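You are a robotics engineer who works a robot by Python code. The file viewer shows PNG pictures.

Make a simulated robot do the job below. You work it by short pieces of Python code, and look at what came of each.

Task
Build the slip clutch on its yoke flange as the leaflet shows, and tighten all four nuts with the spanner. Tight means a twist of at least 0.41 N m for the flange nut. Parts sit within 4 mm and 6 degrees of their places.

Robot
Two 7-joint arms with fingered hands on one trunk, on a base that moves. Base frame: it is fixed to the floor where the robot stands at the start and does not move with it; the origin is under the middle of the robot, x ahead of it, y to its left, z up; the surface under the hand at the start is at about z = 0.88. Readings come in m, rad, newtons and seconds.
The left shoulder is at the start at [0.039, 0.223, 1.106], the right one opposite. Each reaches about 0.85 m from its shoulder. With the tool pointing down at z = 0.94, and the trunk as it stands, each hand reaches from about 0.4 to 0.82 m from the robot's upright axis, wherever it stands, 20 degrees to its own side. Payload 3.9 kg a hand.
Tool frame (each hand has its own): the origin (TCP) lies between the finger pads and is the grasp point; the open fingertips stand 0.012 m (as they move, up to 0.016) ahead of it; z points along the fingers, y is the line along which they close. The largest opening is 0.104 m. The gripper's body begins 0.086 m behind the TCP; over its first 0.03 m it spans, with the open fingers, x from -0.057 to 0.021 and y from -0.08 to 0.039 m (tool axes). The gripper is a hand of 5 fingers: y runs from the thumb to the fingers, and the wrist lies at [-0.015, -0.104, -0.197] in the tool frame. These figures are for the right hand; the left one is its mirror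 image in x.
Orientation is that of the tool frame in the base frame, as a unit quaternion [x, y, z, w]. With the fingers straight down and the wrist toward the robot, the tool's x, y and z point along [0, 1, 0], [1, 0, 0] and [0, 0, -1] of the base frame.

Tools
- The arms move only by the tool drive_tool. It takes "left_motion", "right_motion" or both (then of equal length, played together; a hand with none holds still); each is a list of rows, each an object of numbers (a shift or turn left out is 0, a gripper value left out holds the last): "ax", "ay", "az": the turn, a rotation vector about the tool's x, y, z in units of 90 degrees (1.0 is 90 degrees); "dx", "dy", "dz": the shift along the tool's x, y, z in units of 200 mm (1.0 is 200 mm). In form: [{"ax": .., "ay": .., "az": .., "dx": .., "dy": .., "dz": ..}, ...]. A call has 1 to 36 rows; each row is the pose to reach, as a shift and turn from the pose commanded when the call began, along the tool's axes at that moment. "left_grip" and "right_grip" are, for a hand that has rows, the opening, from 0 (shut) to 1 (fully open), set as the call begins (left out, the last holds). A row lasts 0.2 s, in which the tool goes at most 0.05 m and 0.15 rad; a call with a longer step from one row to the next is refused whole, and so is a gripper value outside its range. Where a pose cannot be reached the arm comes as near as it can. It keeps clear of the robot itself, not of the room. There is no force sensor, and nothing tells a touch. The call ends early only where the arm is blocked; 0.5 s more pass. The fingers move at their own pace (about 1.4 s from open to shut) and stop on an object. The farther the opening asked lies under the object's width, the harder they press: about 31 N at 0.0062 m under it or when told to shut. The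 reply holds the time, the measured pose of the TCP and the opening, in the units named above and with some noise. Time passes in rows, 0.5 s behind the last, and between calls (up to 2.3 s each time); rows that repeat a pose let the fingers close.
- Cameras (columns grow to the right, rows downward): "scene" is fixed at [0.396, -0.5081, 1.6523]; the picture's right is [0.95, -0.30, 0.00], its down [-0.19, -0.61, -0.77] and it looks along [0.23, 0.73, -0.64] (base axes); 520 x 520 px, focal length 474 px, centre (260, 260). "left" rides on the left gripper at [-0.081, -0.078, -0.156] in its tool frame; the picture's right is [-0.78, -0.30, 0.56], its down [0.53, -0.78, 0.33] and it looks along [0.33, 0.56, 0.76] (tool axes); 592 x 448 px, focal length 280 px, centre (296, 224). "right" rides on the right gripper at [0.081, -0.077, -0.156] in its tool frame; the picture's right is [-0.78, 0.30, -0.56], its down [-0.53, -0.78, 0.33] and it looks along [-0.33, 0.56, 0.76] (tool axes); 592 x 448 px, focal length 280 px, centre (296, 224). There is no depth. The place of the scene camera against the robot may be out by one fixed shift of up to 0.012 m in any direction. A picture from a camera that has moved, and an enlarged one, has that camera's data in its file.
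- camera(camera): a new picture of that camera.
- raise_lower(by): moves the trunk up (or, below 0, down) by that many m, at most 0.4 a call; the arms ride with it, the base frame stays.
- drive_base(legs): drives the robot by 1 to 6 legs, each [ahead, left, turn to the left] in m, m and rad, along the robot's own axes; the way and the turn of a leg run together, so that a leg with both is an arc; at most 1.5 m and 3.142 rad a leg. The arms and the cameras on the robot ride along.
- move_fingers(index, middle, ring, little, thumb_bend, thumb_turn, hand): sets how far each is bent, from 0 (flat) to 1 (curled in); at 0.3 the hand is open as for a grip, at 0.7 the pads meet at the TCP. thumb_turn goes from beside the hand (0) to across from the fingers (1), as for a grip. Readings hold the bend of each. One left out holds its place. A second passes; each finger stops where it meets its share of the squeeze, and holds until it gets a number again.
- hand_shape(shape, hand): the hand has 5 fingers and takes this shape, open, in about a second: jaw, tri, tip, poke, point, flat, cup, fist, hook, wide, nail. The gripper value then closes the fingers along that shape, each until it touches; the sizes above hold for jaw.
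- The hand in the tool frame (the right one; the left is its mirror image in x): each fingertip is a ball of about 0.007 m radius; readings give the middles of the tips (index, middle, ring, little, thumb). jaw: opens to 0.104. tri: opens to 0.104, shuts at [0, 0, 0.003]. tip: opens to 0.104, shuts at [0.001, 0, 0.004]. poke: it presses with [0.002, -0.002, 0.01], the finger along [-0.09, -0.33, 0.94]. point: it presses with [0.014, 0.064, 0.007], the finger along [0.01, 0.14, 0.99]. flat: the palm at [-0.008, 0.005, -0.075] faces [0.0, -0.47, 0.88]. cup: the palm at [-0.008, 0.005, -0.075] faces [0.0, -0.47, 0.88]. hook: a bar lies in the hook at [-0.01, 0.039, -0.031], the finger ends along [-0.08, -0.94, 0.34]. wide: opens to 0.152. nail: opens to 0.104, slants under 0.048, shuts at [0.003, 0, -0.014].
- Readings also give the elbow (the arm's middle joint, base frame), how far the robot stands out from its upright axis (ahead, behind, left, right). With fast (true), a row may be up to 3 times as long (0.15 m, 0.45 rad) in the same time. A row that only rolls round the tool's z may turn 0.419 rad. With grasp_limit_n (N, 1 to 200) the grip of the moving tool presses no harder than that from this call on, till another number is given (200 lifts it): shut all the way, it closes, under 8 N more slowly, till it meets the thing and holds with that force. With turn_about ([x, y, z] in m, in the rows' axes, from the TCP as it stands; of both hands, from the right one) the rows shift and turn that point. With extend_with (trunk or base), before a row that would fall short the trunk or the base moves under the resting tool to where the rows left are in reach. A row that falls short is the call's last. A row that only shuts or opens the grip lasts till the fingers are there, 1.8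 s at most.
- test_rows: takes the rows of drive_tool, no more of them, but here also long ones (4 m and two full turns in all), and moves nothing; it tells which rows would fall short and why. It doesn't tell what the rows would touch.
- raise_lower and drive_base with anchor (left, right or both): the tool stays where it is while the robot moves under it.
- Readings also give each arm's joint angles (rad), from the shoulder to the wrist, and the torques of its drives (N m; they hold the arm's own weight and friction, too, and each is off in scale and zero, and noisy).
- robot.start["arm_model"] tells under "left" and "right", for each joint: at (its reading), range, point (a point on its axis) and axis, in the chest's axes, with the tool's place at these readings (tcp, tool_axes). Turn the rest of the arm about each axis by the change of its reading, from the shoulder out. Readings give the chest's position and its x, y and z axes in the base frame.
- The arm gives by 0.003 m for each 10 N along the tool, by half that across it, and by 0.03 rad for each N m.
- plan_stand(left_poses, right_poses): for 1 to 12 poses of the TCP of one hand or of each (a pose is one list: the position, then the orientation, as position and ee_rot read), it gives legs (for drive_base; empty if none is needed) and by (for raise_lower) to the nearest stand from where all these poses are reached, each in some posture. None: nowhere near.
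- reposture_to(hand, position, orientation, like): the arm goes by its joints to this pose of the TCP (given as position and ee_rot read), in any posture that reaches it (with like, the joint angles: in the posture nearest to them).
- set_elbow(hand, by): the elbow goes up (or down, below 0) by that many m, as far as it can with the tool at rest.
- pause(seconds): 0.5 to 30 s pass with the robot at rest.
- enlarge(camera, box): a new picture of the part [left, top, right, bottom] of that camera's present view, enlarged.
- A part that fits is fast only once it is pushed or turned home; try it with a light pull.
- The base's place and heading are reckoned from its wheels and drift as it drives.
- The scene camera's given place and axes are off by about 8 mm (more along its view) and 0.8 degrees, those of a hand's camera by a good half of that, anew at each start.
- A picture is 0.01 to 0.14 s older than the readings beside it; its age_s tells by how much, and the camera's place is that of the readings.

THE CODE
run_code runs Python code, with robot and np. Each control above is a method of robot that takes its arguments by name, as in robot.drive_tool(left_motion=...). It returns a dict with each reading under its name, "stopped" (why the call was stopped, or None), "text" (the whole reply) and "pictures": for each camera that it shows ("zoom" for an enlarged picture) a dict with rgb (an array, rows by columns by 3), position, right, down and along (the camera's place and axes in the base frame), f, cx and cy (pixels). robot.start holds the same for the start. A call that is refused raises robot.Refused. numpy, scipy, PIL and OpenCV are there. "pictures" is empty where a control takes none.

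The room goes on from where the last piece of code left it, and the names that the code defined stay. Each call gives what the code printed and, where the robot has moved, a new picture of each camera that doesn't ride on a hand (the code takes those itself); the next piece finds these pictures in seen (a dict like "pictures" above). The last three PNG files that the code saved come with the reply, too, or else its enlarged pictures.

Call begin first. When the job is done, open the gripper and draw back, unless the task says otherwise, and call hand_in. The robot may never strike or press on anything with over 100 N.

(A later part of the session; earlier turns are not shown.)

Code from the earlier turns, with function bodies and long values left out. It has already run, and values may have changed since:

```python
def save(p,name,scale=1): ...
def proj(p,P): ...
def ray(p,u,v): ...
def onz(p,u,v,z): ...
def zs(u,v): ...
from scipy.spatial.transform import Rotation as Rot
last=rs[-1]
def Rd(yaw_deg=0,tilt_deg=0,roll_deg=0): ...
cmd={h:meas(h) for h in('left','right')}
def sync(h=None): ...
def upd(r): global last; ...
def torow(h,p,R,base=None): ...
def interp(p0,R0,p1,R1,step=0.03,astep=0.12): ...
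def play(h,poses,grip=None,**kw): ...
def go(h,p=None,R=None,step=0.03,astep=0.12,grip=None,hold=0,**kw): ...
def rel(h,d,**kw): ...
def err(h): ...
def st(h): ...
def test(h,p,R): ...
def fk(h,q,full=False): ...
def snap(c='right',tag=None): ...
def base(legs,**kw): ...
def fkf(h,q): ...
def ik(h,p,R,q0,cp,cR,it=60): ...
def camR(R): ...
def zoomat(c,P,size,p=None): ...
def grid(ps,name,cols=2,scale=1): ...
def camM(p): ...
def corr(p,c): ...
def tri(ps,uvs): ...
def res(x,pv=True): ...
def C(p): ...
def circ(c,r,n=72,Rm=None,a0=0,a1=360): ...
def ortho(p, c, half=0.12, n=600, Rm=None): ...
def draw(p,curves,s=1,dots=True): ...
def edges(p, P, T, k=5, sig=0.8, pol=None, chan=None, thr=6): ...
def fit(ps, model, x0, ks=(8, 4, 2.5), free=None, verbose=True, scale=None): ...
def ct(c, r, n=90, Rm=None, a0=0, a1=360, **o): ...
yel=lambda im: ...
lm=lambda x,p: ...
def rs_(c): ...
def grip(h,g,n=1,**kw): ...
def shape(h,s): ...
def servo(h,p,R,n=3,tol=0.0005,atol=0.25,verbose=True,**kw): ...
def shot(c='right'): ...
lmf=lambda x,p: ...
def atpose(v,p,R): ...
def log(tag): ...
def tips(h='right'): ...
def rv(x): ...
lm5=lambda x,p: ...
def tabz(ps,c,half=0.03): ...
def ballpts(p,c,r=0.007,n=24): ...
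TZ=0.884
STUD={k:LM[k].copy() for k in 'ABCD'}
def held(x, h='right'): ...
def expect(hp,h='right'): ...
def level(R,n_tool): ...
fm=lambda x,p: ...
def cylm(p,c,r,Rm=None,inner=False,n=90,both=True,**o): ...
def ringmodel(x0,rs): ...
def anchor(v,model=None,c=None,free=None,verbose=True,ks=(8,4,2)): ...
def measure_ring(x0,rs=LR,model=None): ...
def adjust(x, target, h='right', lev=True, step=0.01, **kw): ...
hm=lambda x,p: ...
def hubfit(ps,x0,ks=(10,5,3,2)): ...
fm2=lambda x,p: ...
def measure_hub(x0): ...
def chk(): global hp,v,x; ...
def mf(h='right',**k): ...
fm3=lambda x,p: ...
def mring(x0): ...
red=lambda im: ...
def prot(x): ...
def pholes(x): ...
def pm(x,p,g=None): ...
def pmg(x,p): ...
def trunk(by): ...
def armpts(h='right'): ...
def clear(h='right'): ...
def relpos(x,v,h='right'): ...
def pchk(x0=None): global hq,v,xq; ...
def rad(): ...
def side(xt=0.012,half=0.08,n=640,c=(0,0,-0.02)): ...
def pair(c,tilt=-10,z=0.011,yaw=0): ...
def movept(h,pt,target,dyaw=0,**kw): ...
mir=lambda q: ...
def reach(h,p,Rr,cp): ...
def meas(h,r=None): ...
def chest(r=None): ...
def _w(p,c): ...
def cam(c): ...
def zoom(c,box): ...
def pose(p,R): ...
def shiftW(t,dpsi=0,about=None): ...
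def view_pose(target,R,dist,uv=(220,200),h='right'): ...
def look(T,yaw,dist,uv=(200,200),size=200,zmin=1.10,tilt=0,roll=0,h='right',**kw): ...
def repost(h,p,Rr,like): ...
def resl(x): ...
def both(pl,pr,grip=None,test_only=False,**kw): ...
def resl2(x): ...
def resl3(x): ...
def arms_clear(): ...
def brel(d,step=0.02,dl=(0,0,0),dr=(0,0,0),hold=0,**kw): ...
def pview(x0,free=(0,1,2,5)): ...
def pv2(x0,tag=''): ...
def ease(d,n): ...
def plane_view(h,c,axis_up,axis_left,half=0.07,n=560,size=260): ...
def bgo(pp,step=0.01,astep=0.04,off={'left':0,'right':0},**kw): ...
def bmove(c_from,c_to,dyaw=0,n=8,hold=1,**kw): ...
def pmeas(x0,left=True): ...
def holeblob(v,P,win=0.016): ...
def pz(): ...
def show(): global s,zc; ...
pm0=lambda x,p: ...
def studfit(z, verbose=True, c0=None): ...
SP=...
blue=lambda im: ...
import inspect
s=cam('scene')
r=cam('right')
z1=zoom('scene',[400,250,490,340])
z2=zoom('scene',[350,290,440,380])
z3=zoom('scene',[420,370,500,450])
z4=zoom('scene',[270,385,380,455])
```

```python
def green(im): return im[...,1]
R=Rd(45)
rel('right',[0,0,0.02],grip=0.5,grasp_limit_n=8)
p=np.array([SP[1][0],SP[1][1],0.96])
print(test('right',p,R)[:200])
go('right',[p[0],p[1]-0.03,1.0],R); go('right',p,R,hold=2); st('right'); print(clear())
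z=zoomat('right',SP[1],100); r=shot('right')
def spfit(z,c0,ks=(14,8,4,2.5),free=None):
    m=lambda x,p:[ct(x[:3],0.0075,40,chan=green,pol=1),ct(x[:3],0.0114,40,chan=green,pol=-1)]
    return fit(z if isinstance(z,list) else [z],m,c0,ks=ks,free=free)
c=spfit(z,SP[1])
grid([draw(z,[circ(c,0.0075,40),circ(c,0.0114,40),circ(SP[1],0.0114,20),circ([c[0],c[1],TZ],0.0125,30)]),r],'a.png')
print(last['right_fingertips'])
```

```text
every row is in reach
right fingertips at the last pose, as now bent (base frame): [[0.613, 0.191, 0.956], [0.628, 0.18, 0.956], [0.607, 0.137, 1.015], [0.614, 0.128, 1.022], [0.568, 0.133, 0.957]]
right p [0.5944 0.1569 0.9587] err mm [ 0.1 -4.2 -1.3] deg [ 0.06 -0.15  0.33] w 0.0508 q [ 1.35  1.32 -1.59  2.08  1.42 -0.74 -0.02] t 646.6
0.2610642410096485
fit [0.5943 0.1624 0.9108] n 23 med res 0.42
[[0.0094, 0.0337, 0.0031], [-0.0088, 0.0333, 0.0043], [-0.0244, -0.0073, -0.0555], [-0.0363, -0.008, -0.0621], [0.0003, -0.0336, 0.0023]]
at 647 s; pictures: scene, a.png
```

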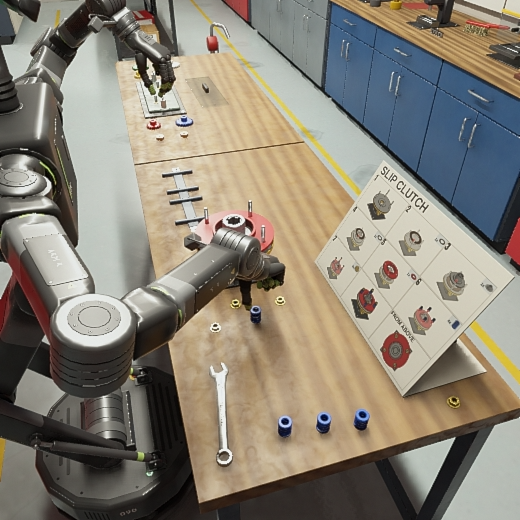

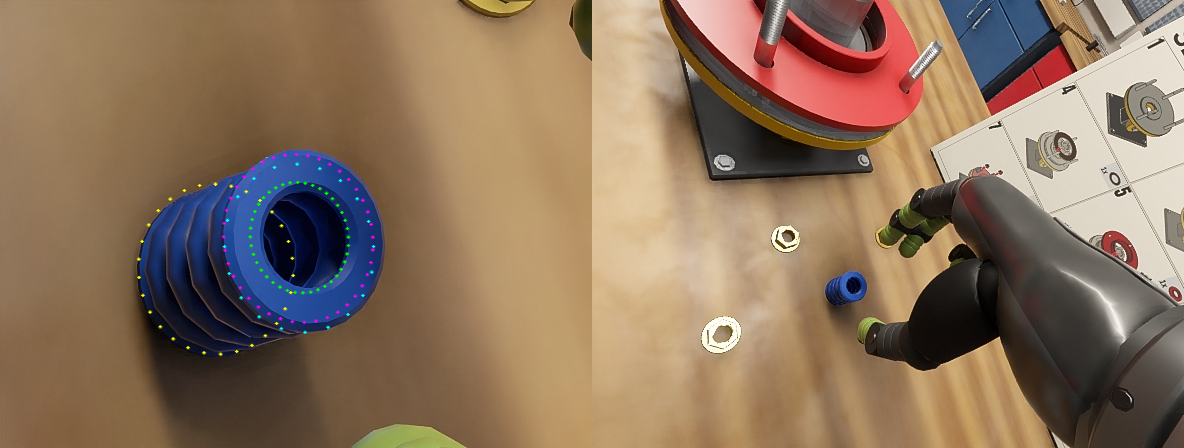

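```python
grip('right',None or 0.5,2); st('right')
z=zoomat('right',SP[1],100)
def blue(im): return im[...,2]-im[...,0]
def spfit(z,c0,ks=(14,8,4,2.5),free=None,H=0.028):
    m=lambda x,p:[ct(x[:3],0.0125,60,chan=blue,pol=-1,thr=10),ct(x[:3]-[0,0,0.0005],0.0065,40,chan=lambda im:im[...,2],pol=1,thr=5)]
    return fit(z if isinstance(z,list) else [z],m,c0,ks=ks,free=free)
c=spfit(z,SP[1])
grid([draw(z,[circ(c,0.0065,40),circ(c,0.0125,40),circ([c[0],c[1],TZ],0.0125,30)]),z],'a.png',2,1.3)
```

```text
right p [0.5946 0.1572 0.9588] err mm [ 0.3 -3.9 -1.2] deg [ 0.06 -0.15  0.33] w 0.0508 q [ 1.35  1.32 -1.59  2.08  1.42 -0.74 -0.02] t 647.1
fit [0.5966 0.1618 0.9082] n 93 med res 0.39
at 647 s; pictures: scene, a.png
```

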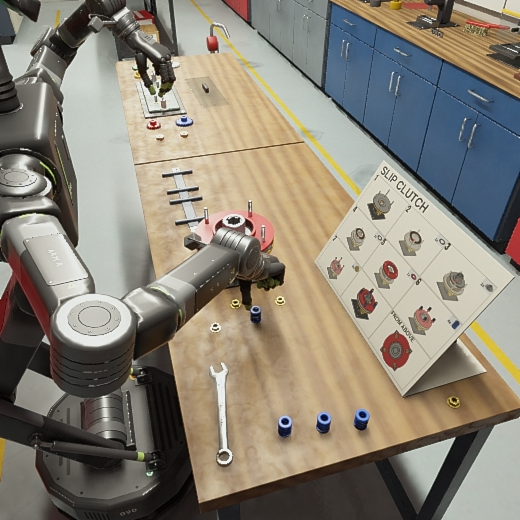

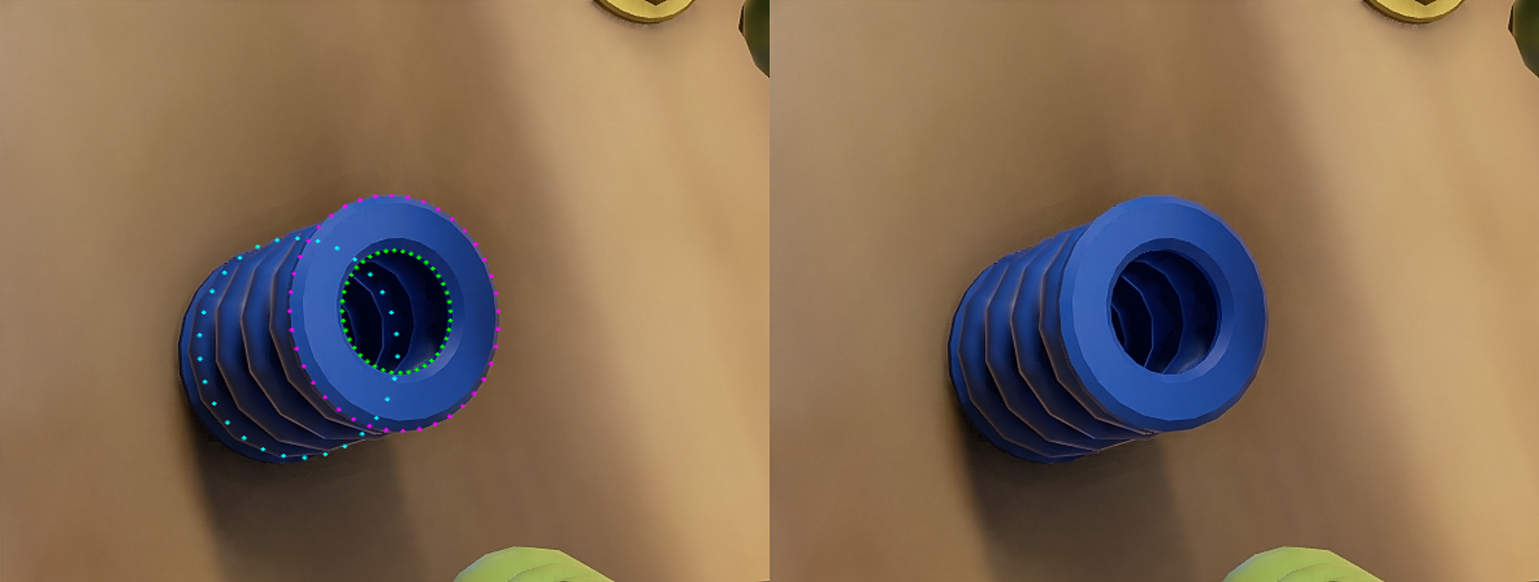

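```python
rel('right',[0,-0.01,0],hold=2); st('right')
rel('right',[0,0.01,0],hold=2); st('right')
```

```text
right p [0.5931 0.1497 0.9571] err mm [-1.2 -1.4 -2.9] deg [ 0.06 -0.15  0.33] w 0.0508 q [ 1.35  1.34 -1.59  2.07  1.45 -0.74 -0.07] t 647.8
right p [0.5936 0.1584 0.9582] err mm [-0.7 -2.7 -1.8] deg [ 0.06 -0.15  0.33] w 0.0508 q [ 1.35  1.32 -1.59  2.08  1.41 -0.74 -0.02] t 648.6
at 649 s; pictures: scene
```

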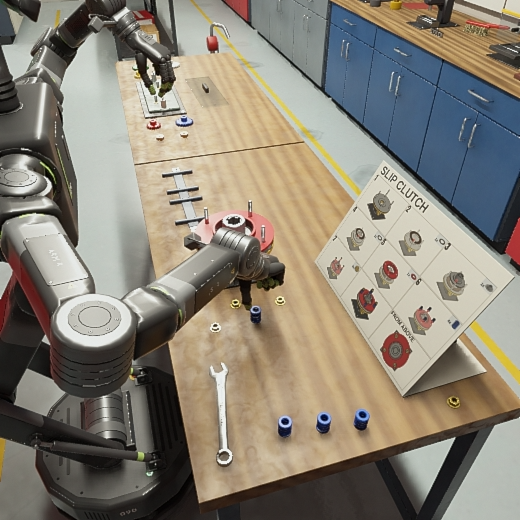

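```python
cmd['right']=(cmd['right'][0]+np.array([-0.0006,-0.0025,-0.002]),meas('right')[1])
SP[1]=np.array([0.594,0.1617,0.914])
R=Rd(45)
# spring centre at tool y=+1mm ; tip centres (z=+3.5mm) about 9 mm under the top
def sp_grasp(c,R,depth=0.009): return np.array(c)-R@np.array([0,0.001,0.0035-depth])
pg=sp_grasp(SP[1],R); print(pg)
go('right',pg+[0,0,0.025],R,hold=1); go('right',pg,R,step=0.01,hold=2); st('right')
z0=zoomat('right',SP[1],130)
grip('right',0.0,1,grasp_limit_n=8); grip('right',None or 0.0,3); st('right'); print(last['right_fingertips'])
z1=zoomat('right',SP[1],130)
grid([z0,z1],'a.png',2,1.3)
```

```text
[0.5933 0.161  0.9085]
right p [0.5942 0.161  0.9085] err mm [0.9 0.  0. ] deg [ 0.17 -0.19 -0.03] w 0.0508 q [ 1.24  1.28 -1.63  2.04  1.29 -0.63  0.03] t 650.5
right p [0.5943 0.1608 0.9084] err mm [ 1.  -0.2 -0.1] deg [ 0.17 -0.19 -0.03] w 0.0174 q [ 1.24  1.28 -1.63  2.04  1.29 -0.63  0.03] t 653.0
[[0.0089, 0.0137, 0.0035], [-0.0089, 0.0161, 0.0038], [-0.0257, -0.007, -0.063], [-0.0356, -0.0074, -0.069], [0.0, -0.0173, 0.0027]]
at 653 s; pictures: scene, a.png
```

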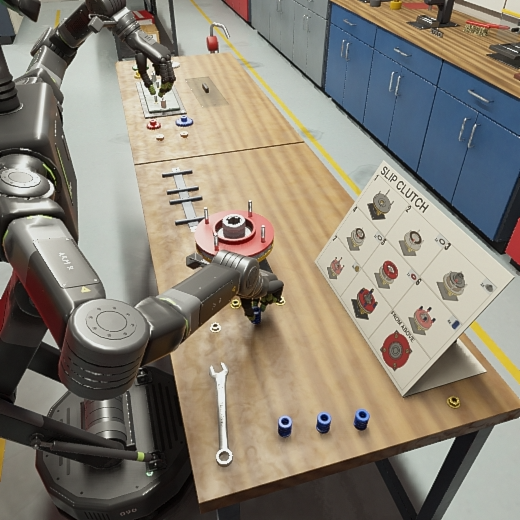

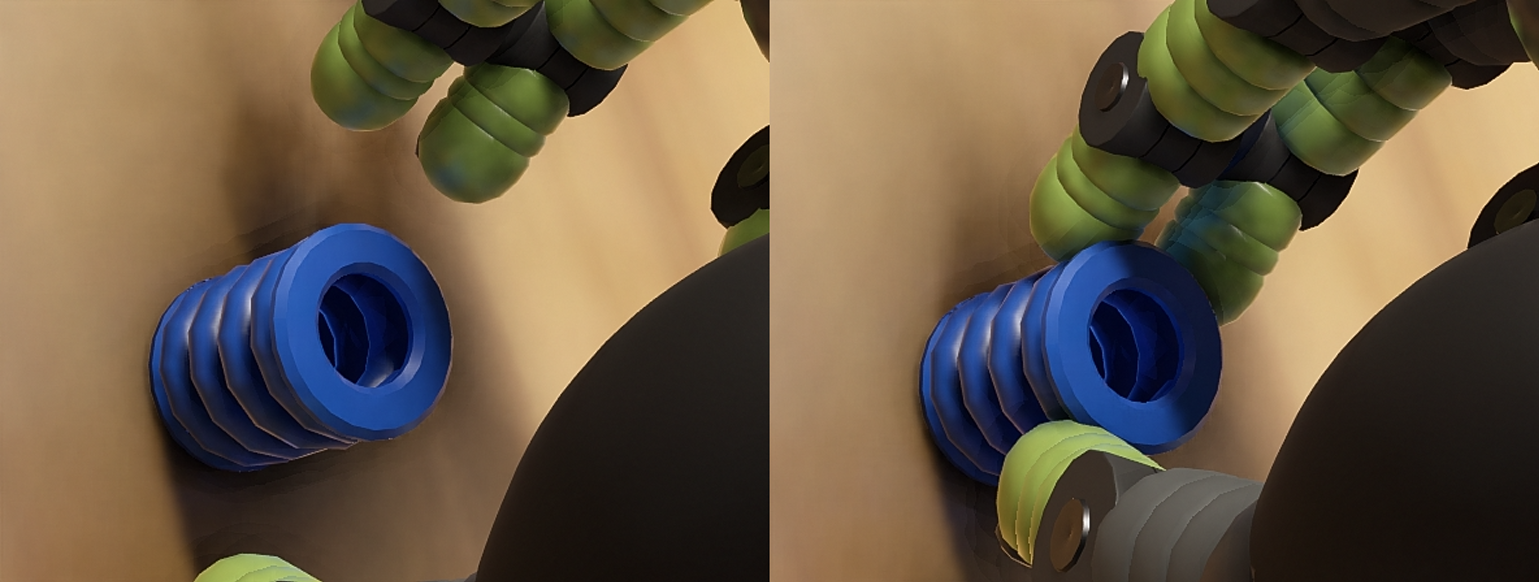

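```python
def bl2(im): return im[...,2]
def spm(x,p,H=0.030,Ro=0.0125):
    Rm=rv(np.r_[x[3:5],0]) if len(x)>3 else np.eye(3)
    d=Rm.T@(C(p)['position']-x[:3]); a=np.degrees(np.arctan2(d[1],d[0]))
    return [ct(x[:3]-Rm[:,2]*0.001,Ro,40,Rm,a+90,a+270,chan=blue,pol=-1,thr=10),
            ct(x[:3]-Rm[:,2]*0.001,0.0065,40,Rm,chan=bl2,pol=1,thr=5),
            ct(x[:3]-Rm[:,2]*(H-0.001),Ro,40,Rm,a-80,a+80,chan=blue,pol=-1,thr=6)]
x=fit([z0],lambda x,p:spm(x[:3],p,x[3],x[4]),np.r_[SP[1],0.03,0.0125],ks=(14,8,4,2.5),free=[0,1,3,4])
x=fit([z0],lambda x,p:spm(x[:3],p,x[3],x[4]),np.r_[SP[1],0.03,0.0125],ks=(14,8,4,2.5),free=[0,1,2,3])
im0=draw(z0,[m[0] for m in spm(x[:3],z0,x[3],x[4])])
rel('right',[0,0,0.03],step=0.008); rel('right',[0,0,0.13],hold=2); st('right'); print(last['right_fingertips'])
p,R=meas('right')
z2=zoomat('right',p+[0,0,-0.008],130)
grid([im0,z2],'a.png',2,1.3)
```

```text
fit [0.5912 0.1616 0.914  0.0312 0.012 ] n 89 med res 0.27
fit [0.5945 0.1613 0.9092 0.0314 0.0125] n 99 med res 0.38
right p [0.5941 0.1619 1.0704] err mm [0.8 0.9 1.9] deg [ 0.17 -0.19 -0.03] w 0.0168 q [ 1.55  1.34 -1.44  2.12  1.62 -1.02  0.01] t 655.7
[[0.0089, 0.0137, 0.0035], [-0.0087, 0.0143, 0.0039], [-0.0257, -0.005, -0.0651], [-0.0369, -0.0068, -0.0699], [0.0, -0.0173, 0.0027]]
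at 656 s; pictures: scene, a.png
```

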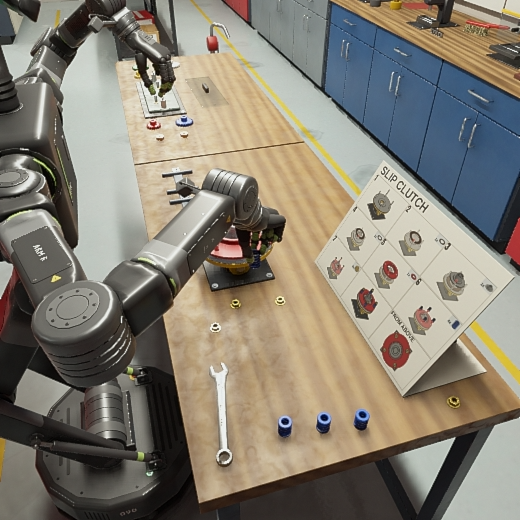

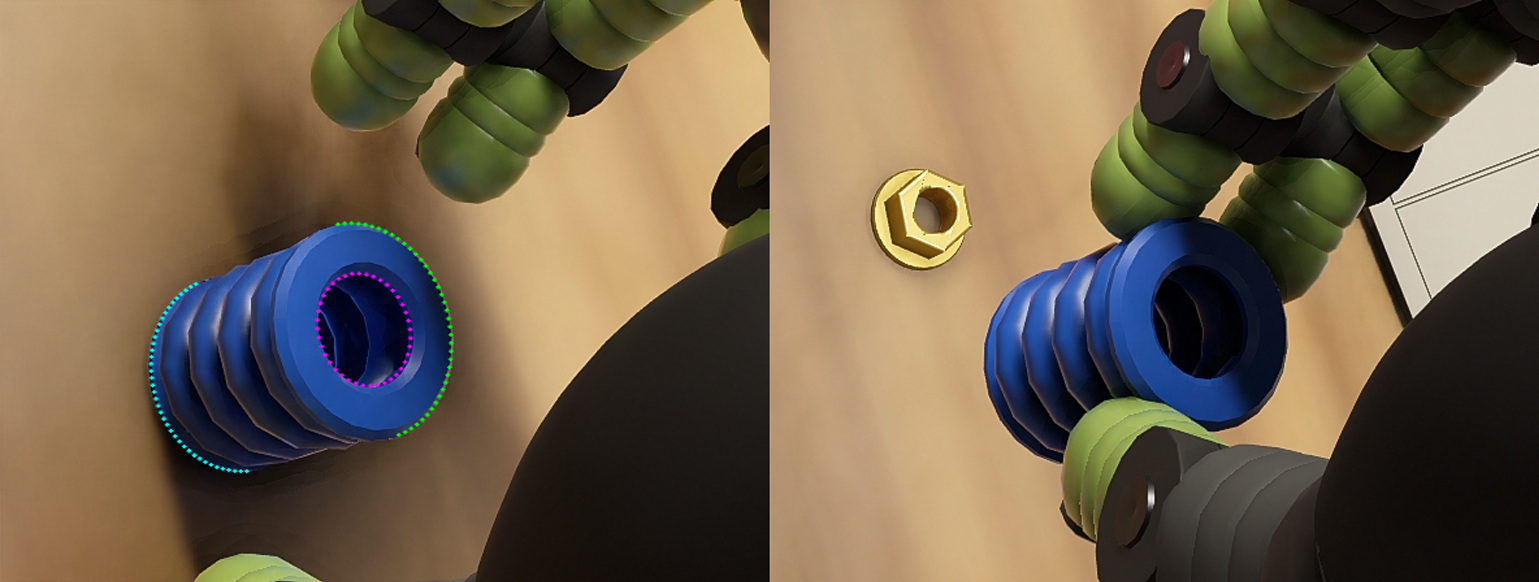

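```python
def rv2(a,b): return Rot.from_rotvec([a,b,0]).as_matrix()
def spm(x,p,H=0.030,Ro=0.012):
    Rm=rv2(x[3],x[4]) if len(x)>3 else np.eye(3)
    d=Rm.T@(C(p)['position']-x[:3]); a=np.degrees(np.arctan2(d[1],d[0]))
    return [ct(x[:3]-Rm[:,2]*0.001,Ro,40,Rm,a+90,a+270,chan=blue,pol=-1,thr=10),
            ct(x[:3]-Rm[:,2]*0.001,Ro*0.52,40,Rm,chan=bl2,pol=1,thr=5),
            ct(x[:3]-Rm[:,2]*(H-0.001),Ro,40,Rm,a-80,a+80,chan=blue,pol=-1,thr=6)]
def circum(h='right',idx=(0,1,4)):
    T=np.array(last[h+'_fingertips'])[list(idx)]
    A=2*(T[1:,:2]-T[0,:2]); b=(T[1:,:2]**2).sum(1)-(T[0,:2]**2).sum(); c=np.linalg.solve(A,b)
    return np.r_[c,T[:,2].mean()],np.linalg.norm(T[0,:2]-c)
print(circum())
p,R=z2['tool']
for Ro,H in [(0.012,0.030),(0.0125,0.031)]:
    x=fit([z2],lambda x,p:spm(x,p,H,Ro),np.r_[p+[0,0,0.003],0,0],ks=(25,14,8,4,2.5))
    ax=rv2(x[3],x[4])[:,2]
    print(Ro,'top in tool',(R.T@(x[:3]-p)*1000).round(1),'bottom',(R.T@(x[:3]-ax*H-p)*1000).round(1))
grid([draw(z2,[m[0] for m in spm(x,z2,H,Ro)])],'a.png',1,1.3)
```

```text
(array([-0.0004, -0.0004,  0.0034]), np.float64(0.016894439220150048))
fit [ 0.5895  0.1602  1.0776 -0.0075  0.0167] n 90 med res 0.24
0.012 top in tool [ 2.1 -4.4 -7.2] bottom [ 2.3 -5.1 22.8]
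fit [ 0.5939  0.1599  1.0714 -0.0073  0.0192] n 90 med res 0.26
0.0125 top in tool [-1.3 -1.5 -1. ] bottom [-1.  -2.2 29.9]
at 656 s; pictures: a.png
```

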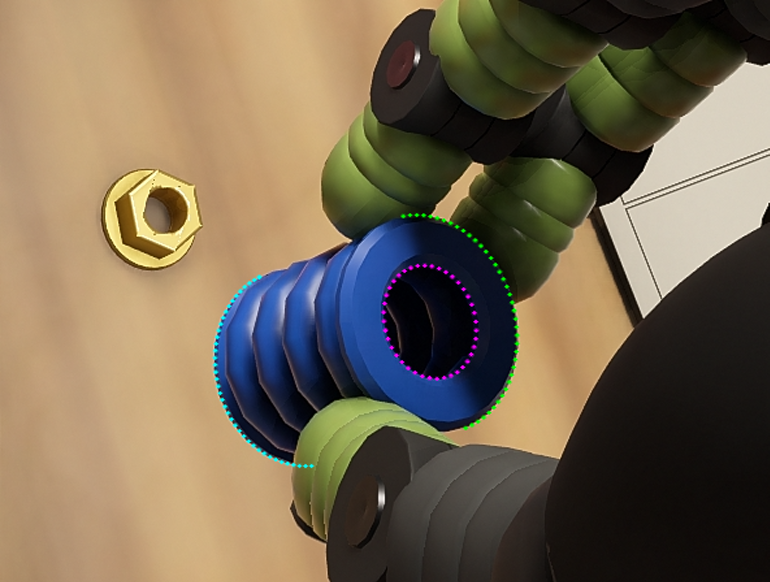

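```python
SB=np.array([-0.0008,-0.0015,0.0295])
R=Rd(45)
rel('right',[0,0,0.02])
tp=STUD['C']+[0,0,0.006]-R@SB
go('right',[tp[0],tp[1],1.09],R); go('right',tp,R,step=0.01,hold=2); st('right'); print(clear())
z=zoomat('right',STUD['C']+[0,0,0.012],130); zs=zoomat('scene',STUD['C']+[0,0,0.01],60); r=shot('right')
p,Rr=meas('right')
cur=[circ(STUD['C'],0.0032,16),circ(STUD['C']-[0,0,0.0425],0.005,20),circ(p+Rr@SB,0.0125,40),circ(p+Rr@SB+[0,0,0.031],0.0125,40)]
grid([draw(z,cur),draw(zs,cur),r],'a.png',2,1.2)
```

```text
right p [0.6588 0.3003 1.0667] err mm [2.9 0.9 1.2] deg [ 0.15  0.06 -0.18] w 0.0165 q [ 1.6   0.86 -1.5   1.95  1.4  -1.03  0.36] t 660.1
0.2552479092665414
at 660 s; pictures: scene, a.png
```

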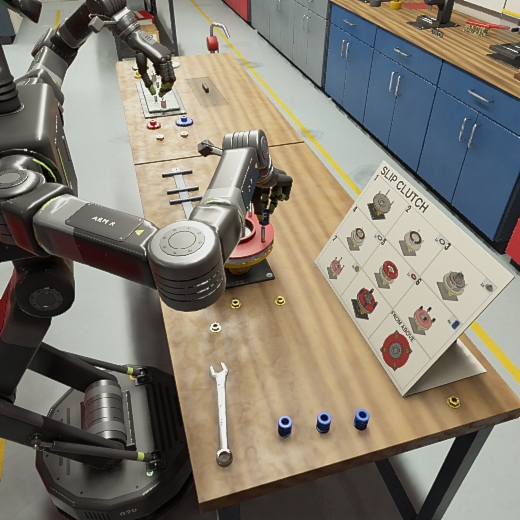

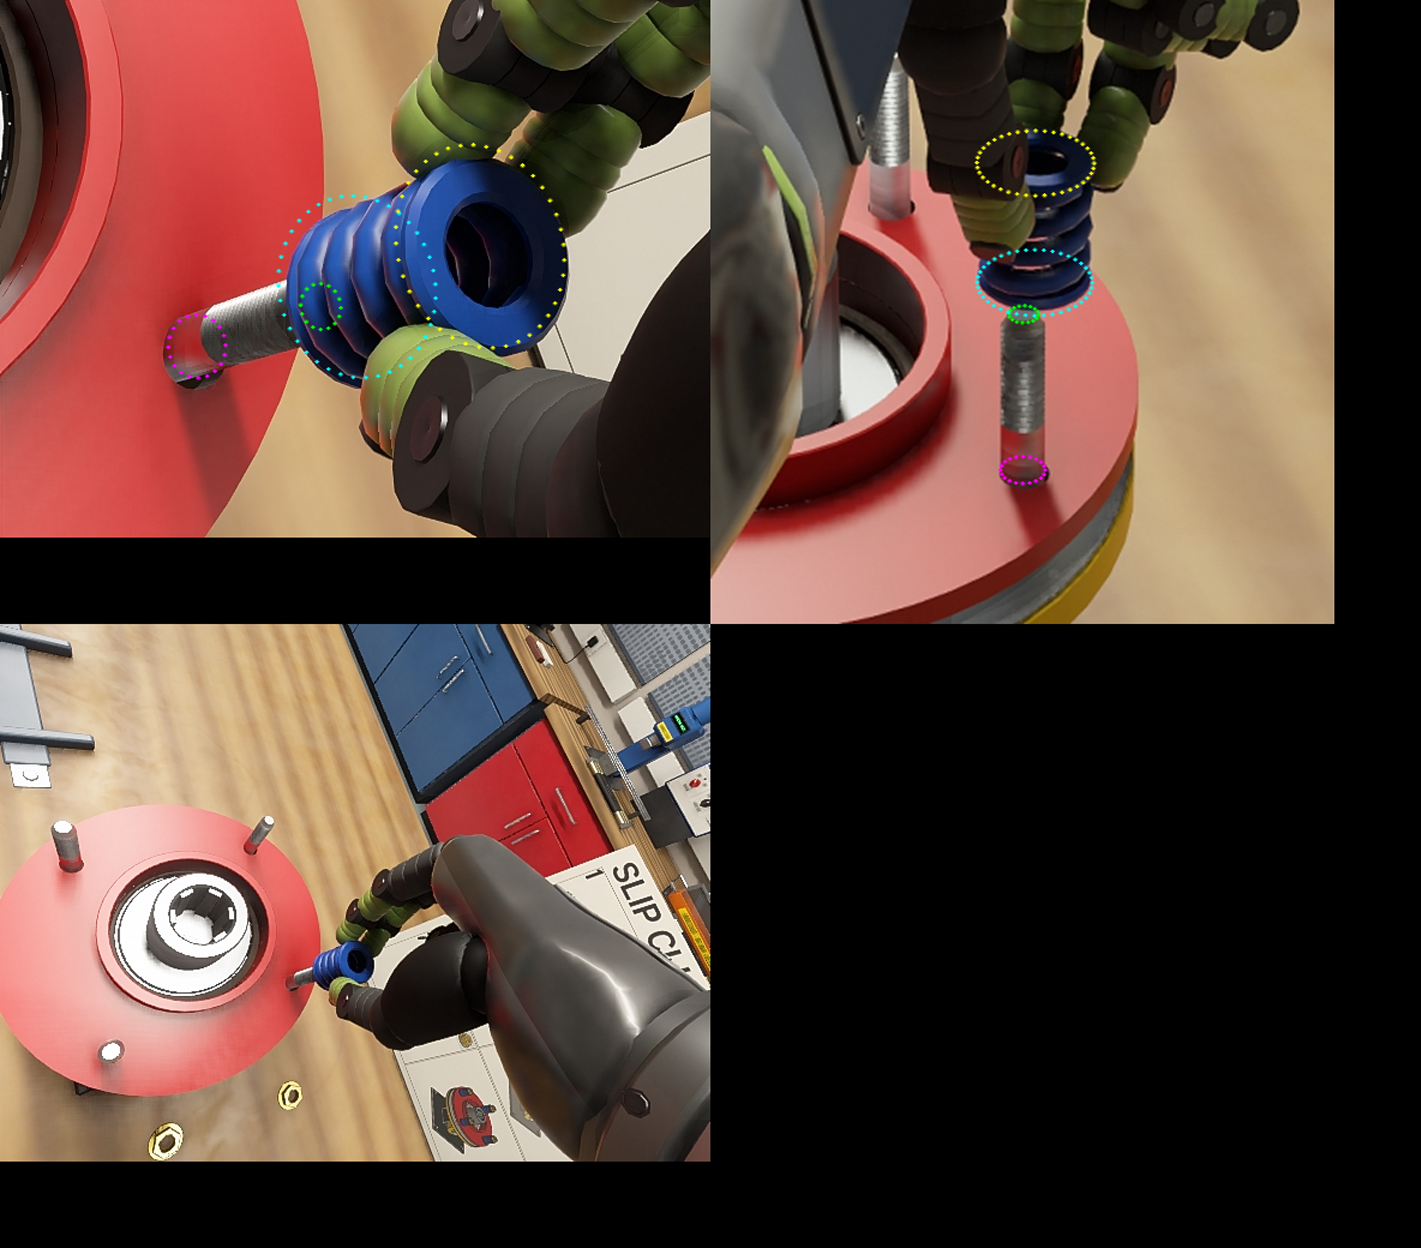

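```python
cmd['right']=(cmd['right'][0]+np.array([0.002,0.0007,0.001]),cmd['right'][1])
rel('right',[-0.0033,-0.001,-0.002],hold=3); st('right')
def views(T,size=110,ss=45,cur=None,name='a.png'):
    z=zoomat('right',T,size); zs=zoomat('scene',T,ss)
    grid([draw(z,cur) if cur else z,draw(zs,cur) if cur else zs],name,2,1.3); return z,zs
z,zs=views(STUD['C']+[0,0,0.008])
```

```text
right p [0.656  0.2987 1.0652] err mm [ 1.4 -0.4  0.7] deg [-0.   -0.   -0.18] w 0.0165 q [ 1.6   0.86 -1.5   1.96  1.4  -1.03  0.36] t 661.0
at 661 s; pictures: scene, a.png
```

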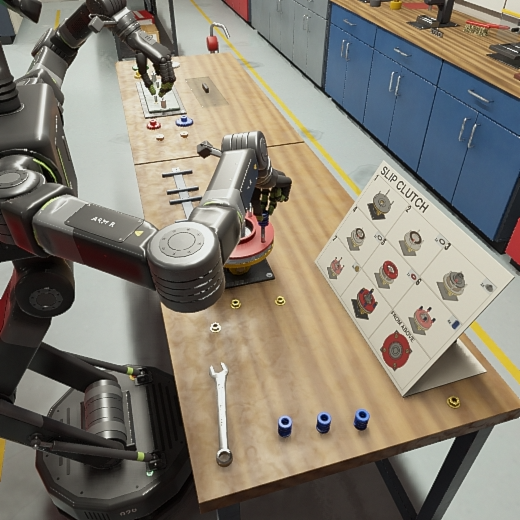

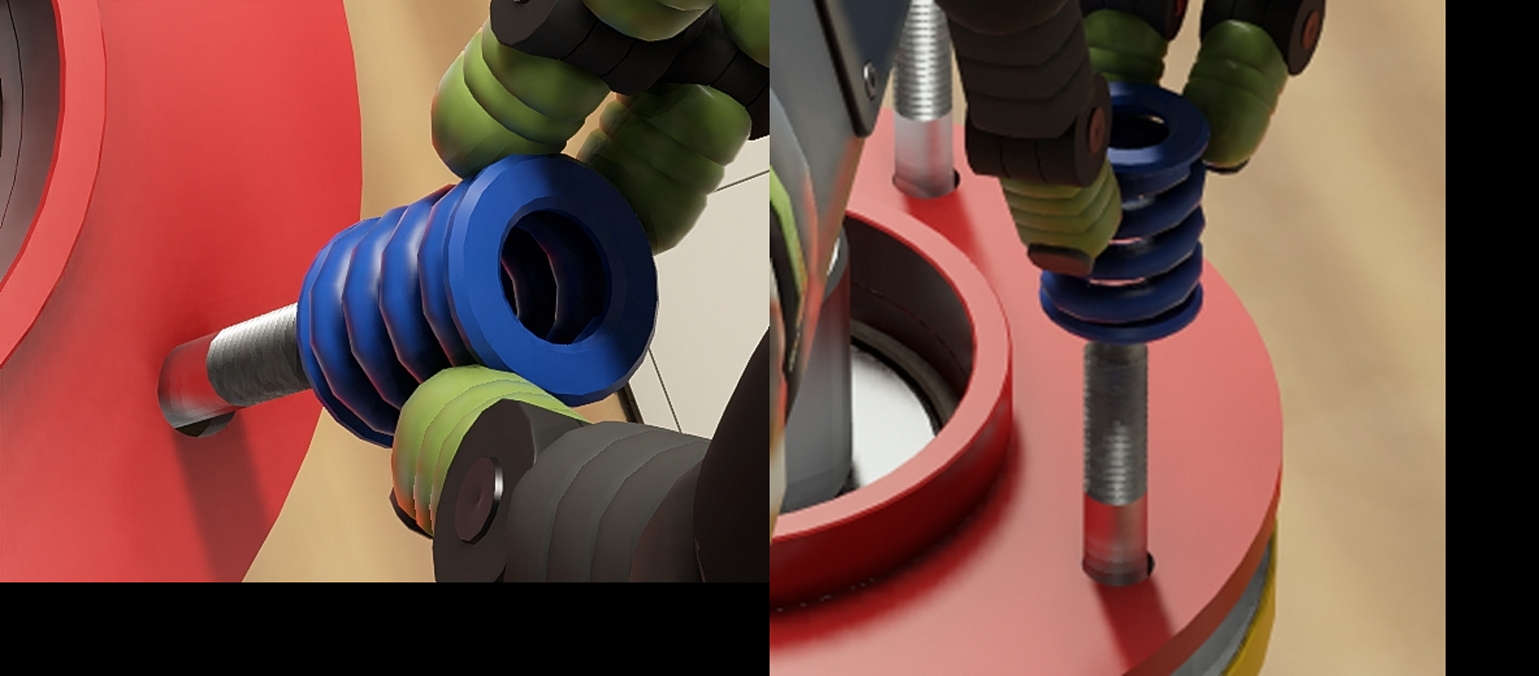

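```python
rel('right',[-0.0009,0.0008,0],hold=0)
rel('right',[0,0,-0.015],step=0.003,hold=2); st('right'); print(last['right_fingertips'])
z,zs=views(STUD['C']+[0,0,-0.005])
```

```text
right p [0.6555 0.3019 1.0493] err mm [ 1.8  2.  -0.2] deg [-0.   -0.   -0.18] w 0.0166 q [ 1.56  0.86 -1.51  1.97  1.35 -1.01  0.39] t 663.0
[[0.0095, 0.0137, 0.0044], [-0.0089, 0.0132, 0.0047], [-0.0256, -0.0034, -0.0647], [-0.0369, -0.0068, -0.0699], [0.0008, -0.0183, 0.003]]
at 663 s; pictures: scene, a.png
```

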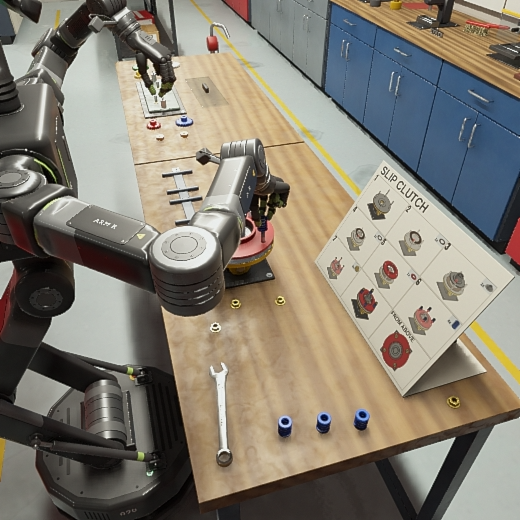

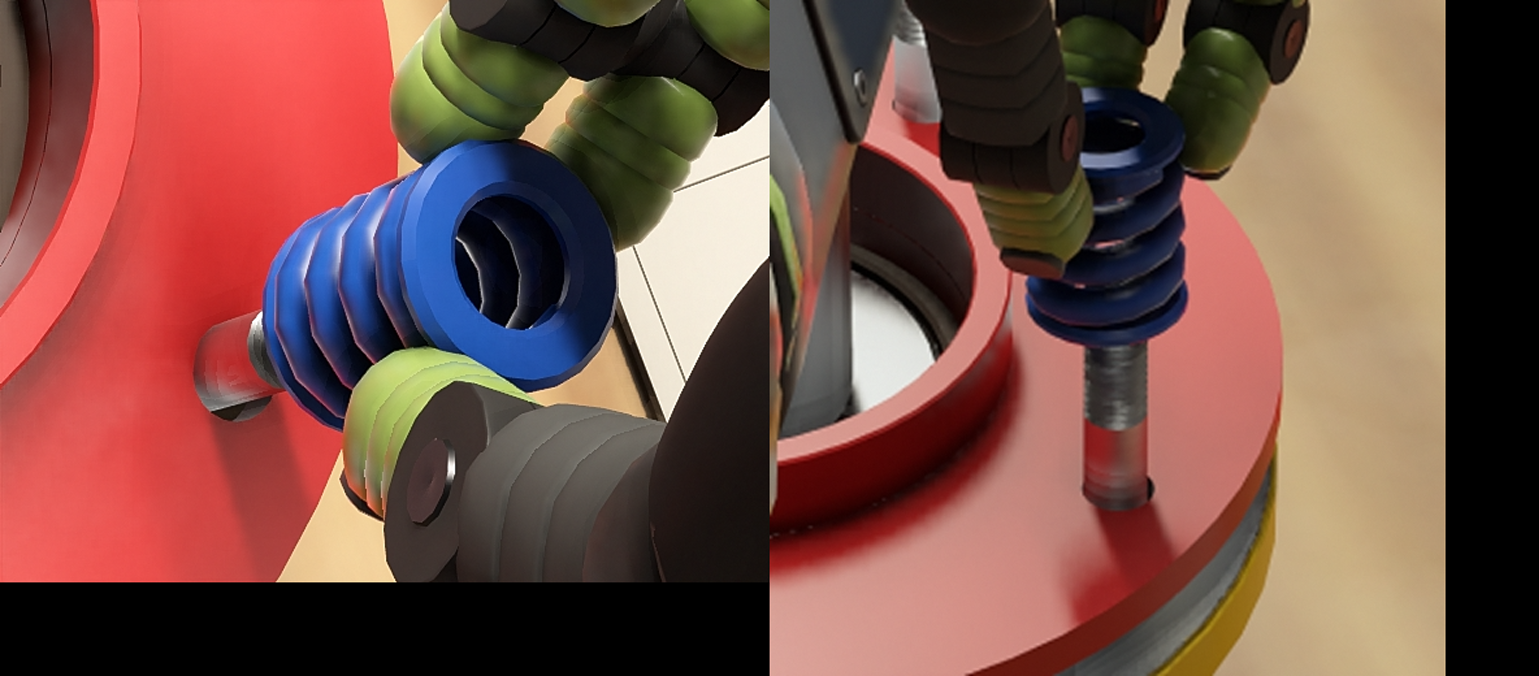

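```python
rel('right',[0.0008,-0.0010,-0.015],step=0.004)
rel('right',[0,0,-0.014],step=0.003,hold=2); st('right'); print(last['right_fingertips'])
z,zs=views(STUD['C']+[0,0,-0.025])
```

```text
right p [0.6565 0.2996 1.0212] err mm [2.  0.7 0.7] deg [-0.   -0.   -0.18] w 0.017 q [ 1.52  0.86 -1.56  1.96  1.29 -0.95  0.39] t 665.9
[[0.0086, 0.0137, 0.0046], [-0.0092, 0.0144, 0.0043], [-0.0256, -0.0034, -0.0647], [-0.0369, -0.0068, -0.0699], [0.0004, -0.0187, 0.0024]]
at 666 s; pictures: scene, a.png
```

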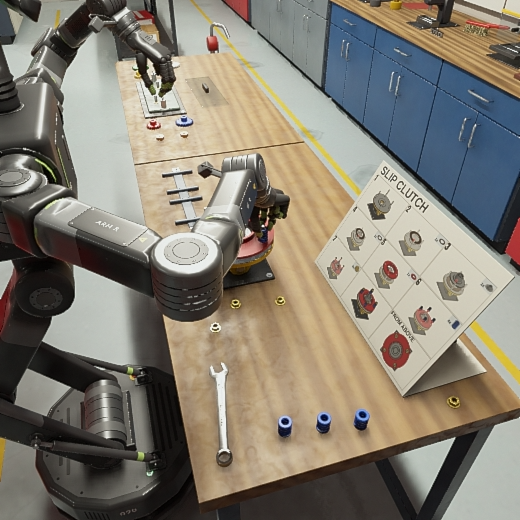

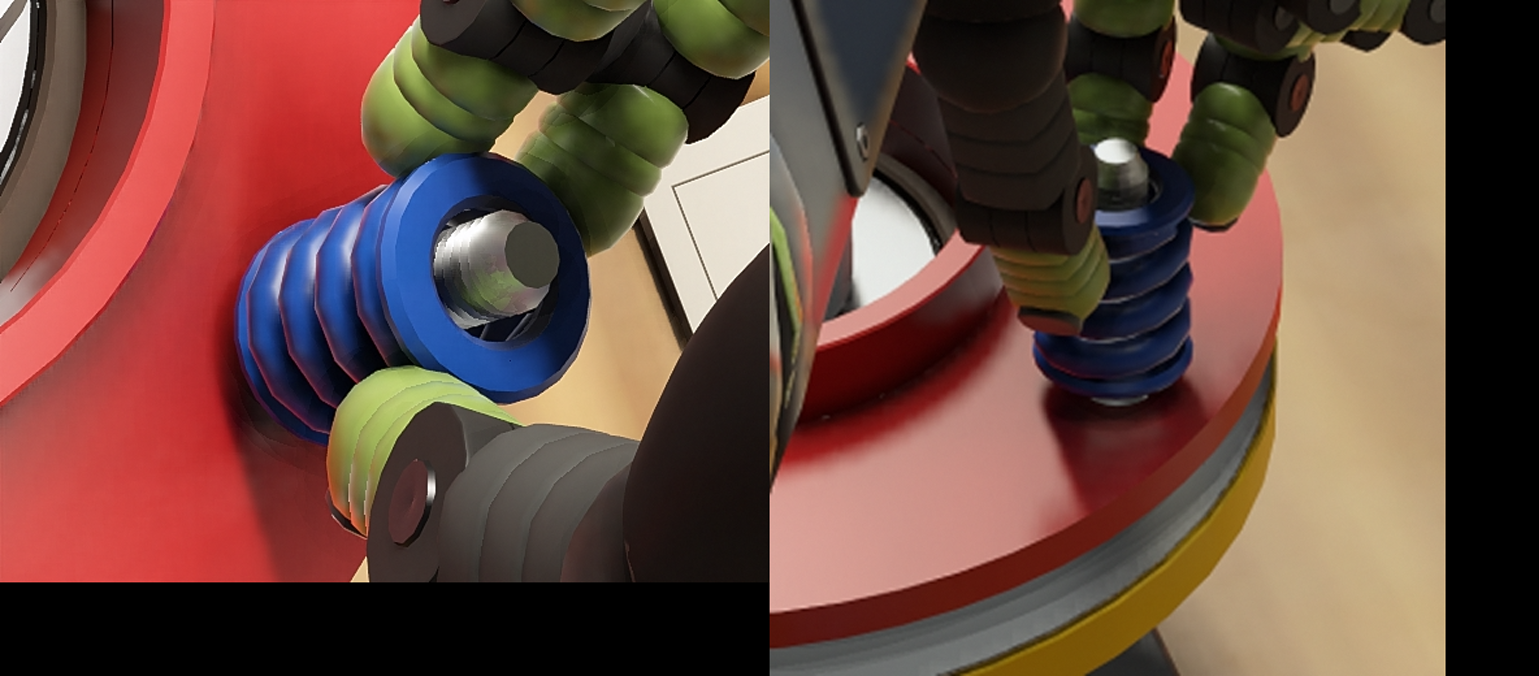

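```python
rel('right',[0,0,-0.0055],step=0.002,hold=2); st('right')
grip('right',0.42,3); st('right')
rel('right',[0,0,0.05],step=0.01,hold=1)
z,zs=views(STUD['C']+[0,0,-0.02])
```

```text
right p [0.6547 0.2988 1.0151] err mm [ 0.2 -0.1  0.1] deg [ 0.11 -0.04 -0.18] w 0.017 q [ 1.51  0.87 -1.56  1.96  1.28 -0.94  0.4 ] t 667.0
right p [0.6544 0.2987 1.0147] err mm [-0.1 -0.2 -0.3] deg [-0.   -0.   -0.18] w 0.0437 q [ 1.51  0.86 -1.56  1.96  1.28 -0.94  0.4 ] t 668.8
at 670 s; pictures: scene, a.png
```

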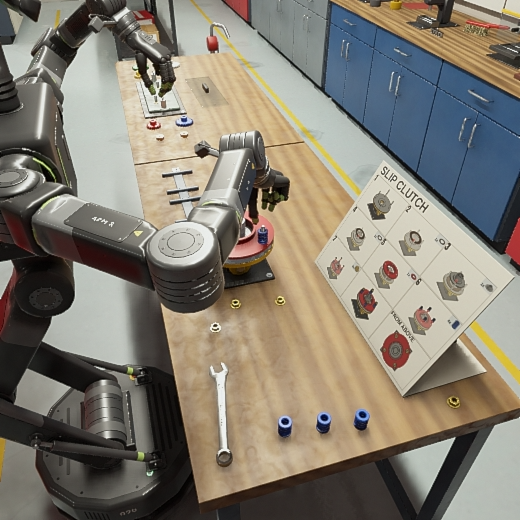

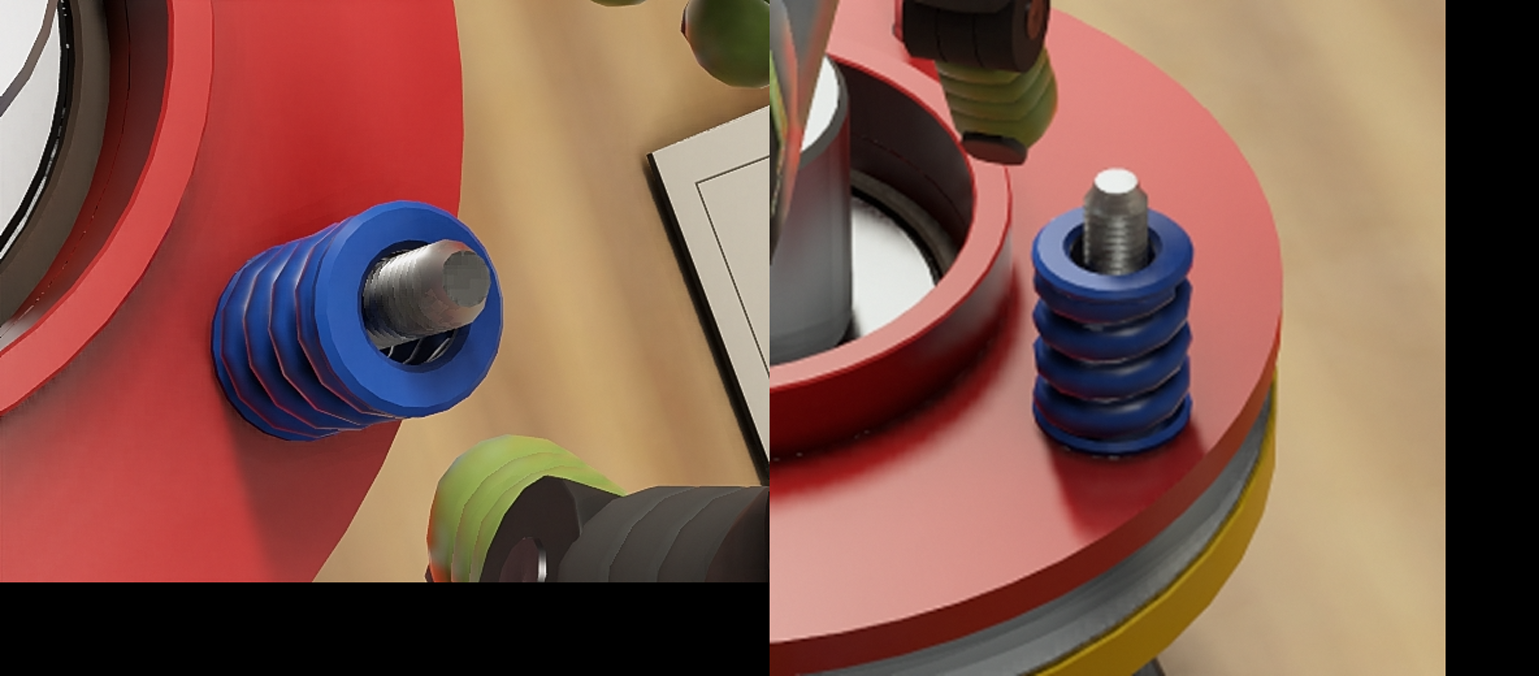

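```python
s=shot('scene')
for k,uv in {2:(285.0,420.8),3:(324.2,417.7),4:(362.5,414.8)}.items():
    SP[k]=onz(C(s),uv[0],uv[1],0.914); print(k,SP[k])
rel('right',[0,0,0.03])
for k in (2,3,4):
    for yaw in (0,45,90):
        print(k,yaw,test('right',SP[k]+[0,0,-0.006],Rd(yaw))[:150].split('\n')[0])
```

```text
2 [ 0.5644 -0.1136  0.914 ]
3 [ 0.6318 -0.1284  0.914 ]
4 [ 0.6982 -0.1433  0.914 ]
2 0 every row is in reach
2 45 every row is in reach
2 90 every row is in reach
3 0 every row is in reach
3 45 every row is in reach
3 90 every row is in reach
4 0 every row is in reach
4 45 every row is in reach
4 90 right hand would fall short: row 2 (row 2: the arm is stretched; short by 0.056 m and 0.087 rad; the last pose is in reach with the trunk moved by -0.
at 671 s; pictures: scene
```

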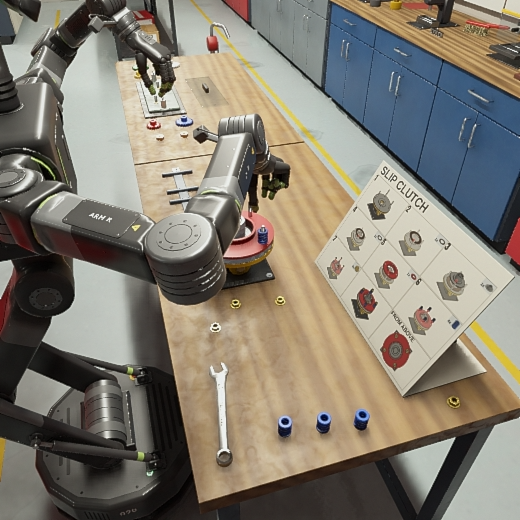

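```python
def sp_hover(k,yaw=45):
    R=Rd(yaw); p=sp_grasp(SP[k],R)
    go('right',[cmd['right'][0][0],cmd['right'][0][1],1.09]); go('right',[0.62,0.10,1.08],R,step=0.04); go('right',[p[0],p[1],1.0],R,step=0.04,grip=0.5); go('right',p+[0,0,0.035],R,hold=3); st('right')
    z=zoomat('right',SP[k],130)
    x=fit([z],lambda x,p:spm(x,p,0.030,0.01225),SP[k],ks=(40,25,14,8,4,2.5))
    grid([draw(z,[m[0] for m in spm(x,z,0.030,0.01225)]),shot('right')],'a.png',2,1.2)
    return x
x=sp_hover(4)
```

```text
right p [ 0.6942 -0.1434  0.9432] err mm [-3.3  0.6 -0.3] deg [ 0.15  0.06 -0.28] w 0.0509 q [ 1.27  1.12 -1.38  0.74  2.19 -1.2  -1.35] t 677.1
fit [ 0.6968 -0.1433  0.9151] n 104 med res 0.42
at 677 s; pictures: scene, a.png
```

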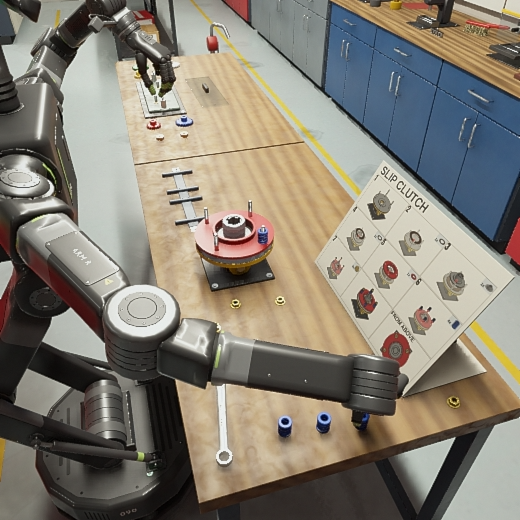

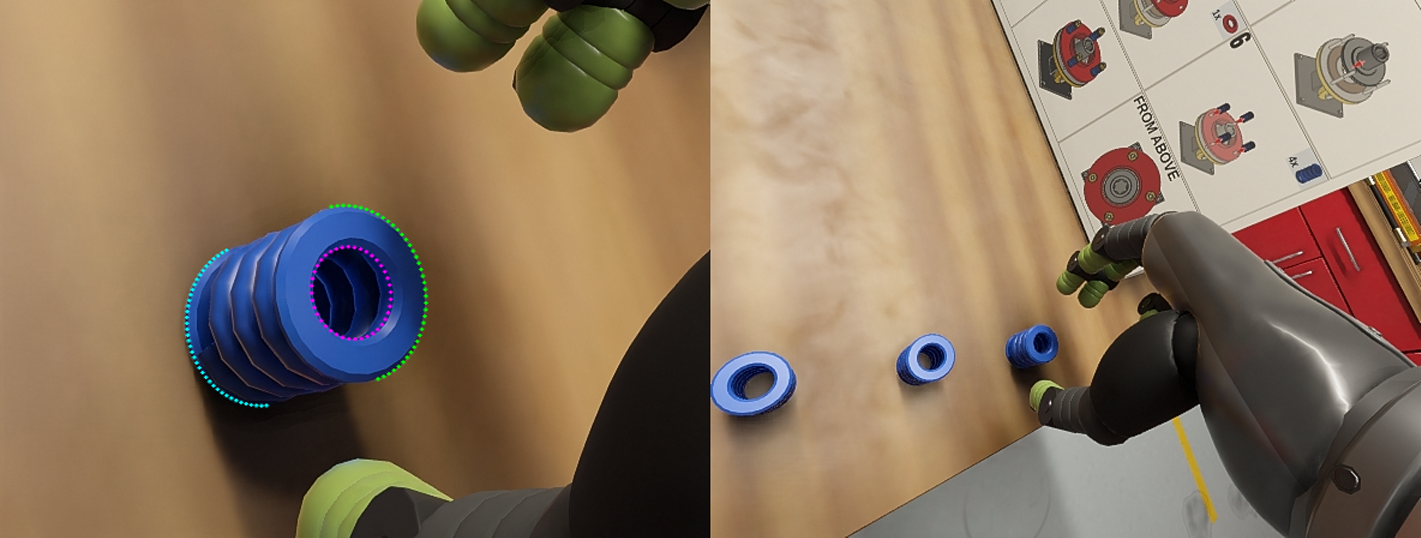

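```python
def sp_pick(x,yaw=45):
    R=Rd(yaw); c=np.array([x[0]+0.0015,x[1],0.914]); pg=sp_grasp(c,R)
    e=err('right')[0]/1000; cmd['right']=(cmd['right'][0]+e*0.85,cmd['right'][1])
    go('right',pg+[0,0,0.022],R); go('right',pg,R,step=0.008,hold=2); st('right')
    z0=zoomat('right',c,130)
    grip('right',0.0,1,grasp_limit_n=8); grip('right',0.0,3); print(circum())
    rel('right',[0,0,0.03],step=0.008); rel('right',[0,0,0.10],hold=2); st('right'); print(circum())
    p,R=meas('right'); z2=zoomat('right',p+[0,0,-0.008],130); z2['tool']=(p,R)
    x=fit([z2],lambda x,p:spm(x,p,0.0305,0.0123),np.r_[p+[0,0,0.003],0,0],ks=(25,14,8,4,2.5))
    ax=rv2(x[3],x[4])[:,2]; top=R.T@(x[:3]-p); bot=R.T@(x[:3]-ax*0.0305-p)
    print('top',(top*1000).round(1),'bottom',(bot*1000).round(1))
    grid([z0,draw(z2,[m[0] for m in spm(x,z2,0.0305,0.0123)])],'a.png',2,1.2)
    return top,bot
top,bot=sp_pick(x)
```

```text
right p [ 0.6985 -0.1436  0.9095] err mm [0.9 0.4 1. ] deg [ 0.15  0.06 -0.28] w 0.0509 q [ 1.2   1.05 -1.35  0.63  2.21 -1.19 -1.43] t 679.5
(array([ 0.    , -0.002 ,  0.0043]), np.float64(0.017035121470198023))
right p [ 0.6982 -0.1431  1.0376] err mm [ 0.6  0.9 -0.9] deg [ 0.04  0.11 -0.28] w 0.0117 q [ 1.48  1.15 -1.41  0.79  2.09 -1.35 -1.21] t 685.3
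(array([-0.0005, -0.0016,  0.0044]), np.float64(0.017260496624055884))
fit [ 0.6964 -0.1451  1.0413 -0.024   0.0065] n 96 med res 0.26
top [-0.2 -2.7 -3.7] bottom [-0.6 -3.3 26.8]
at 685 s; pictures: scene, a.png
```

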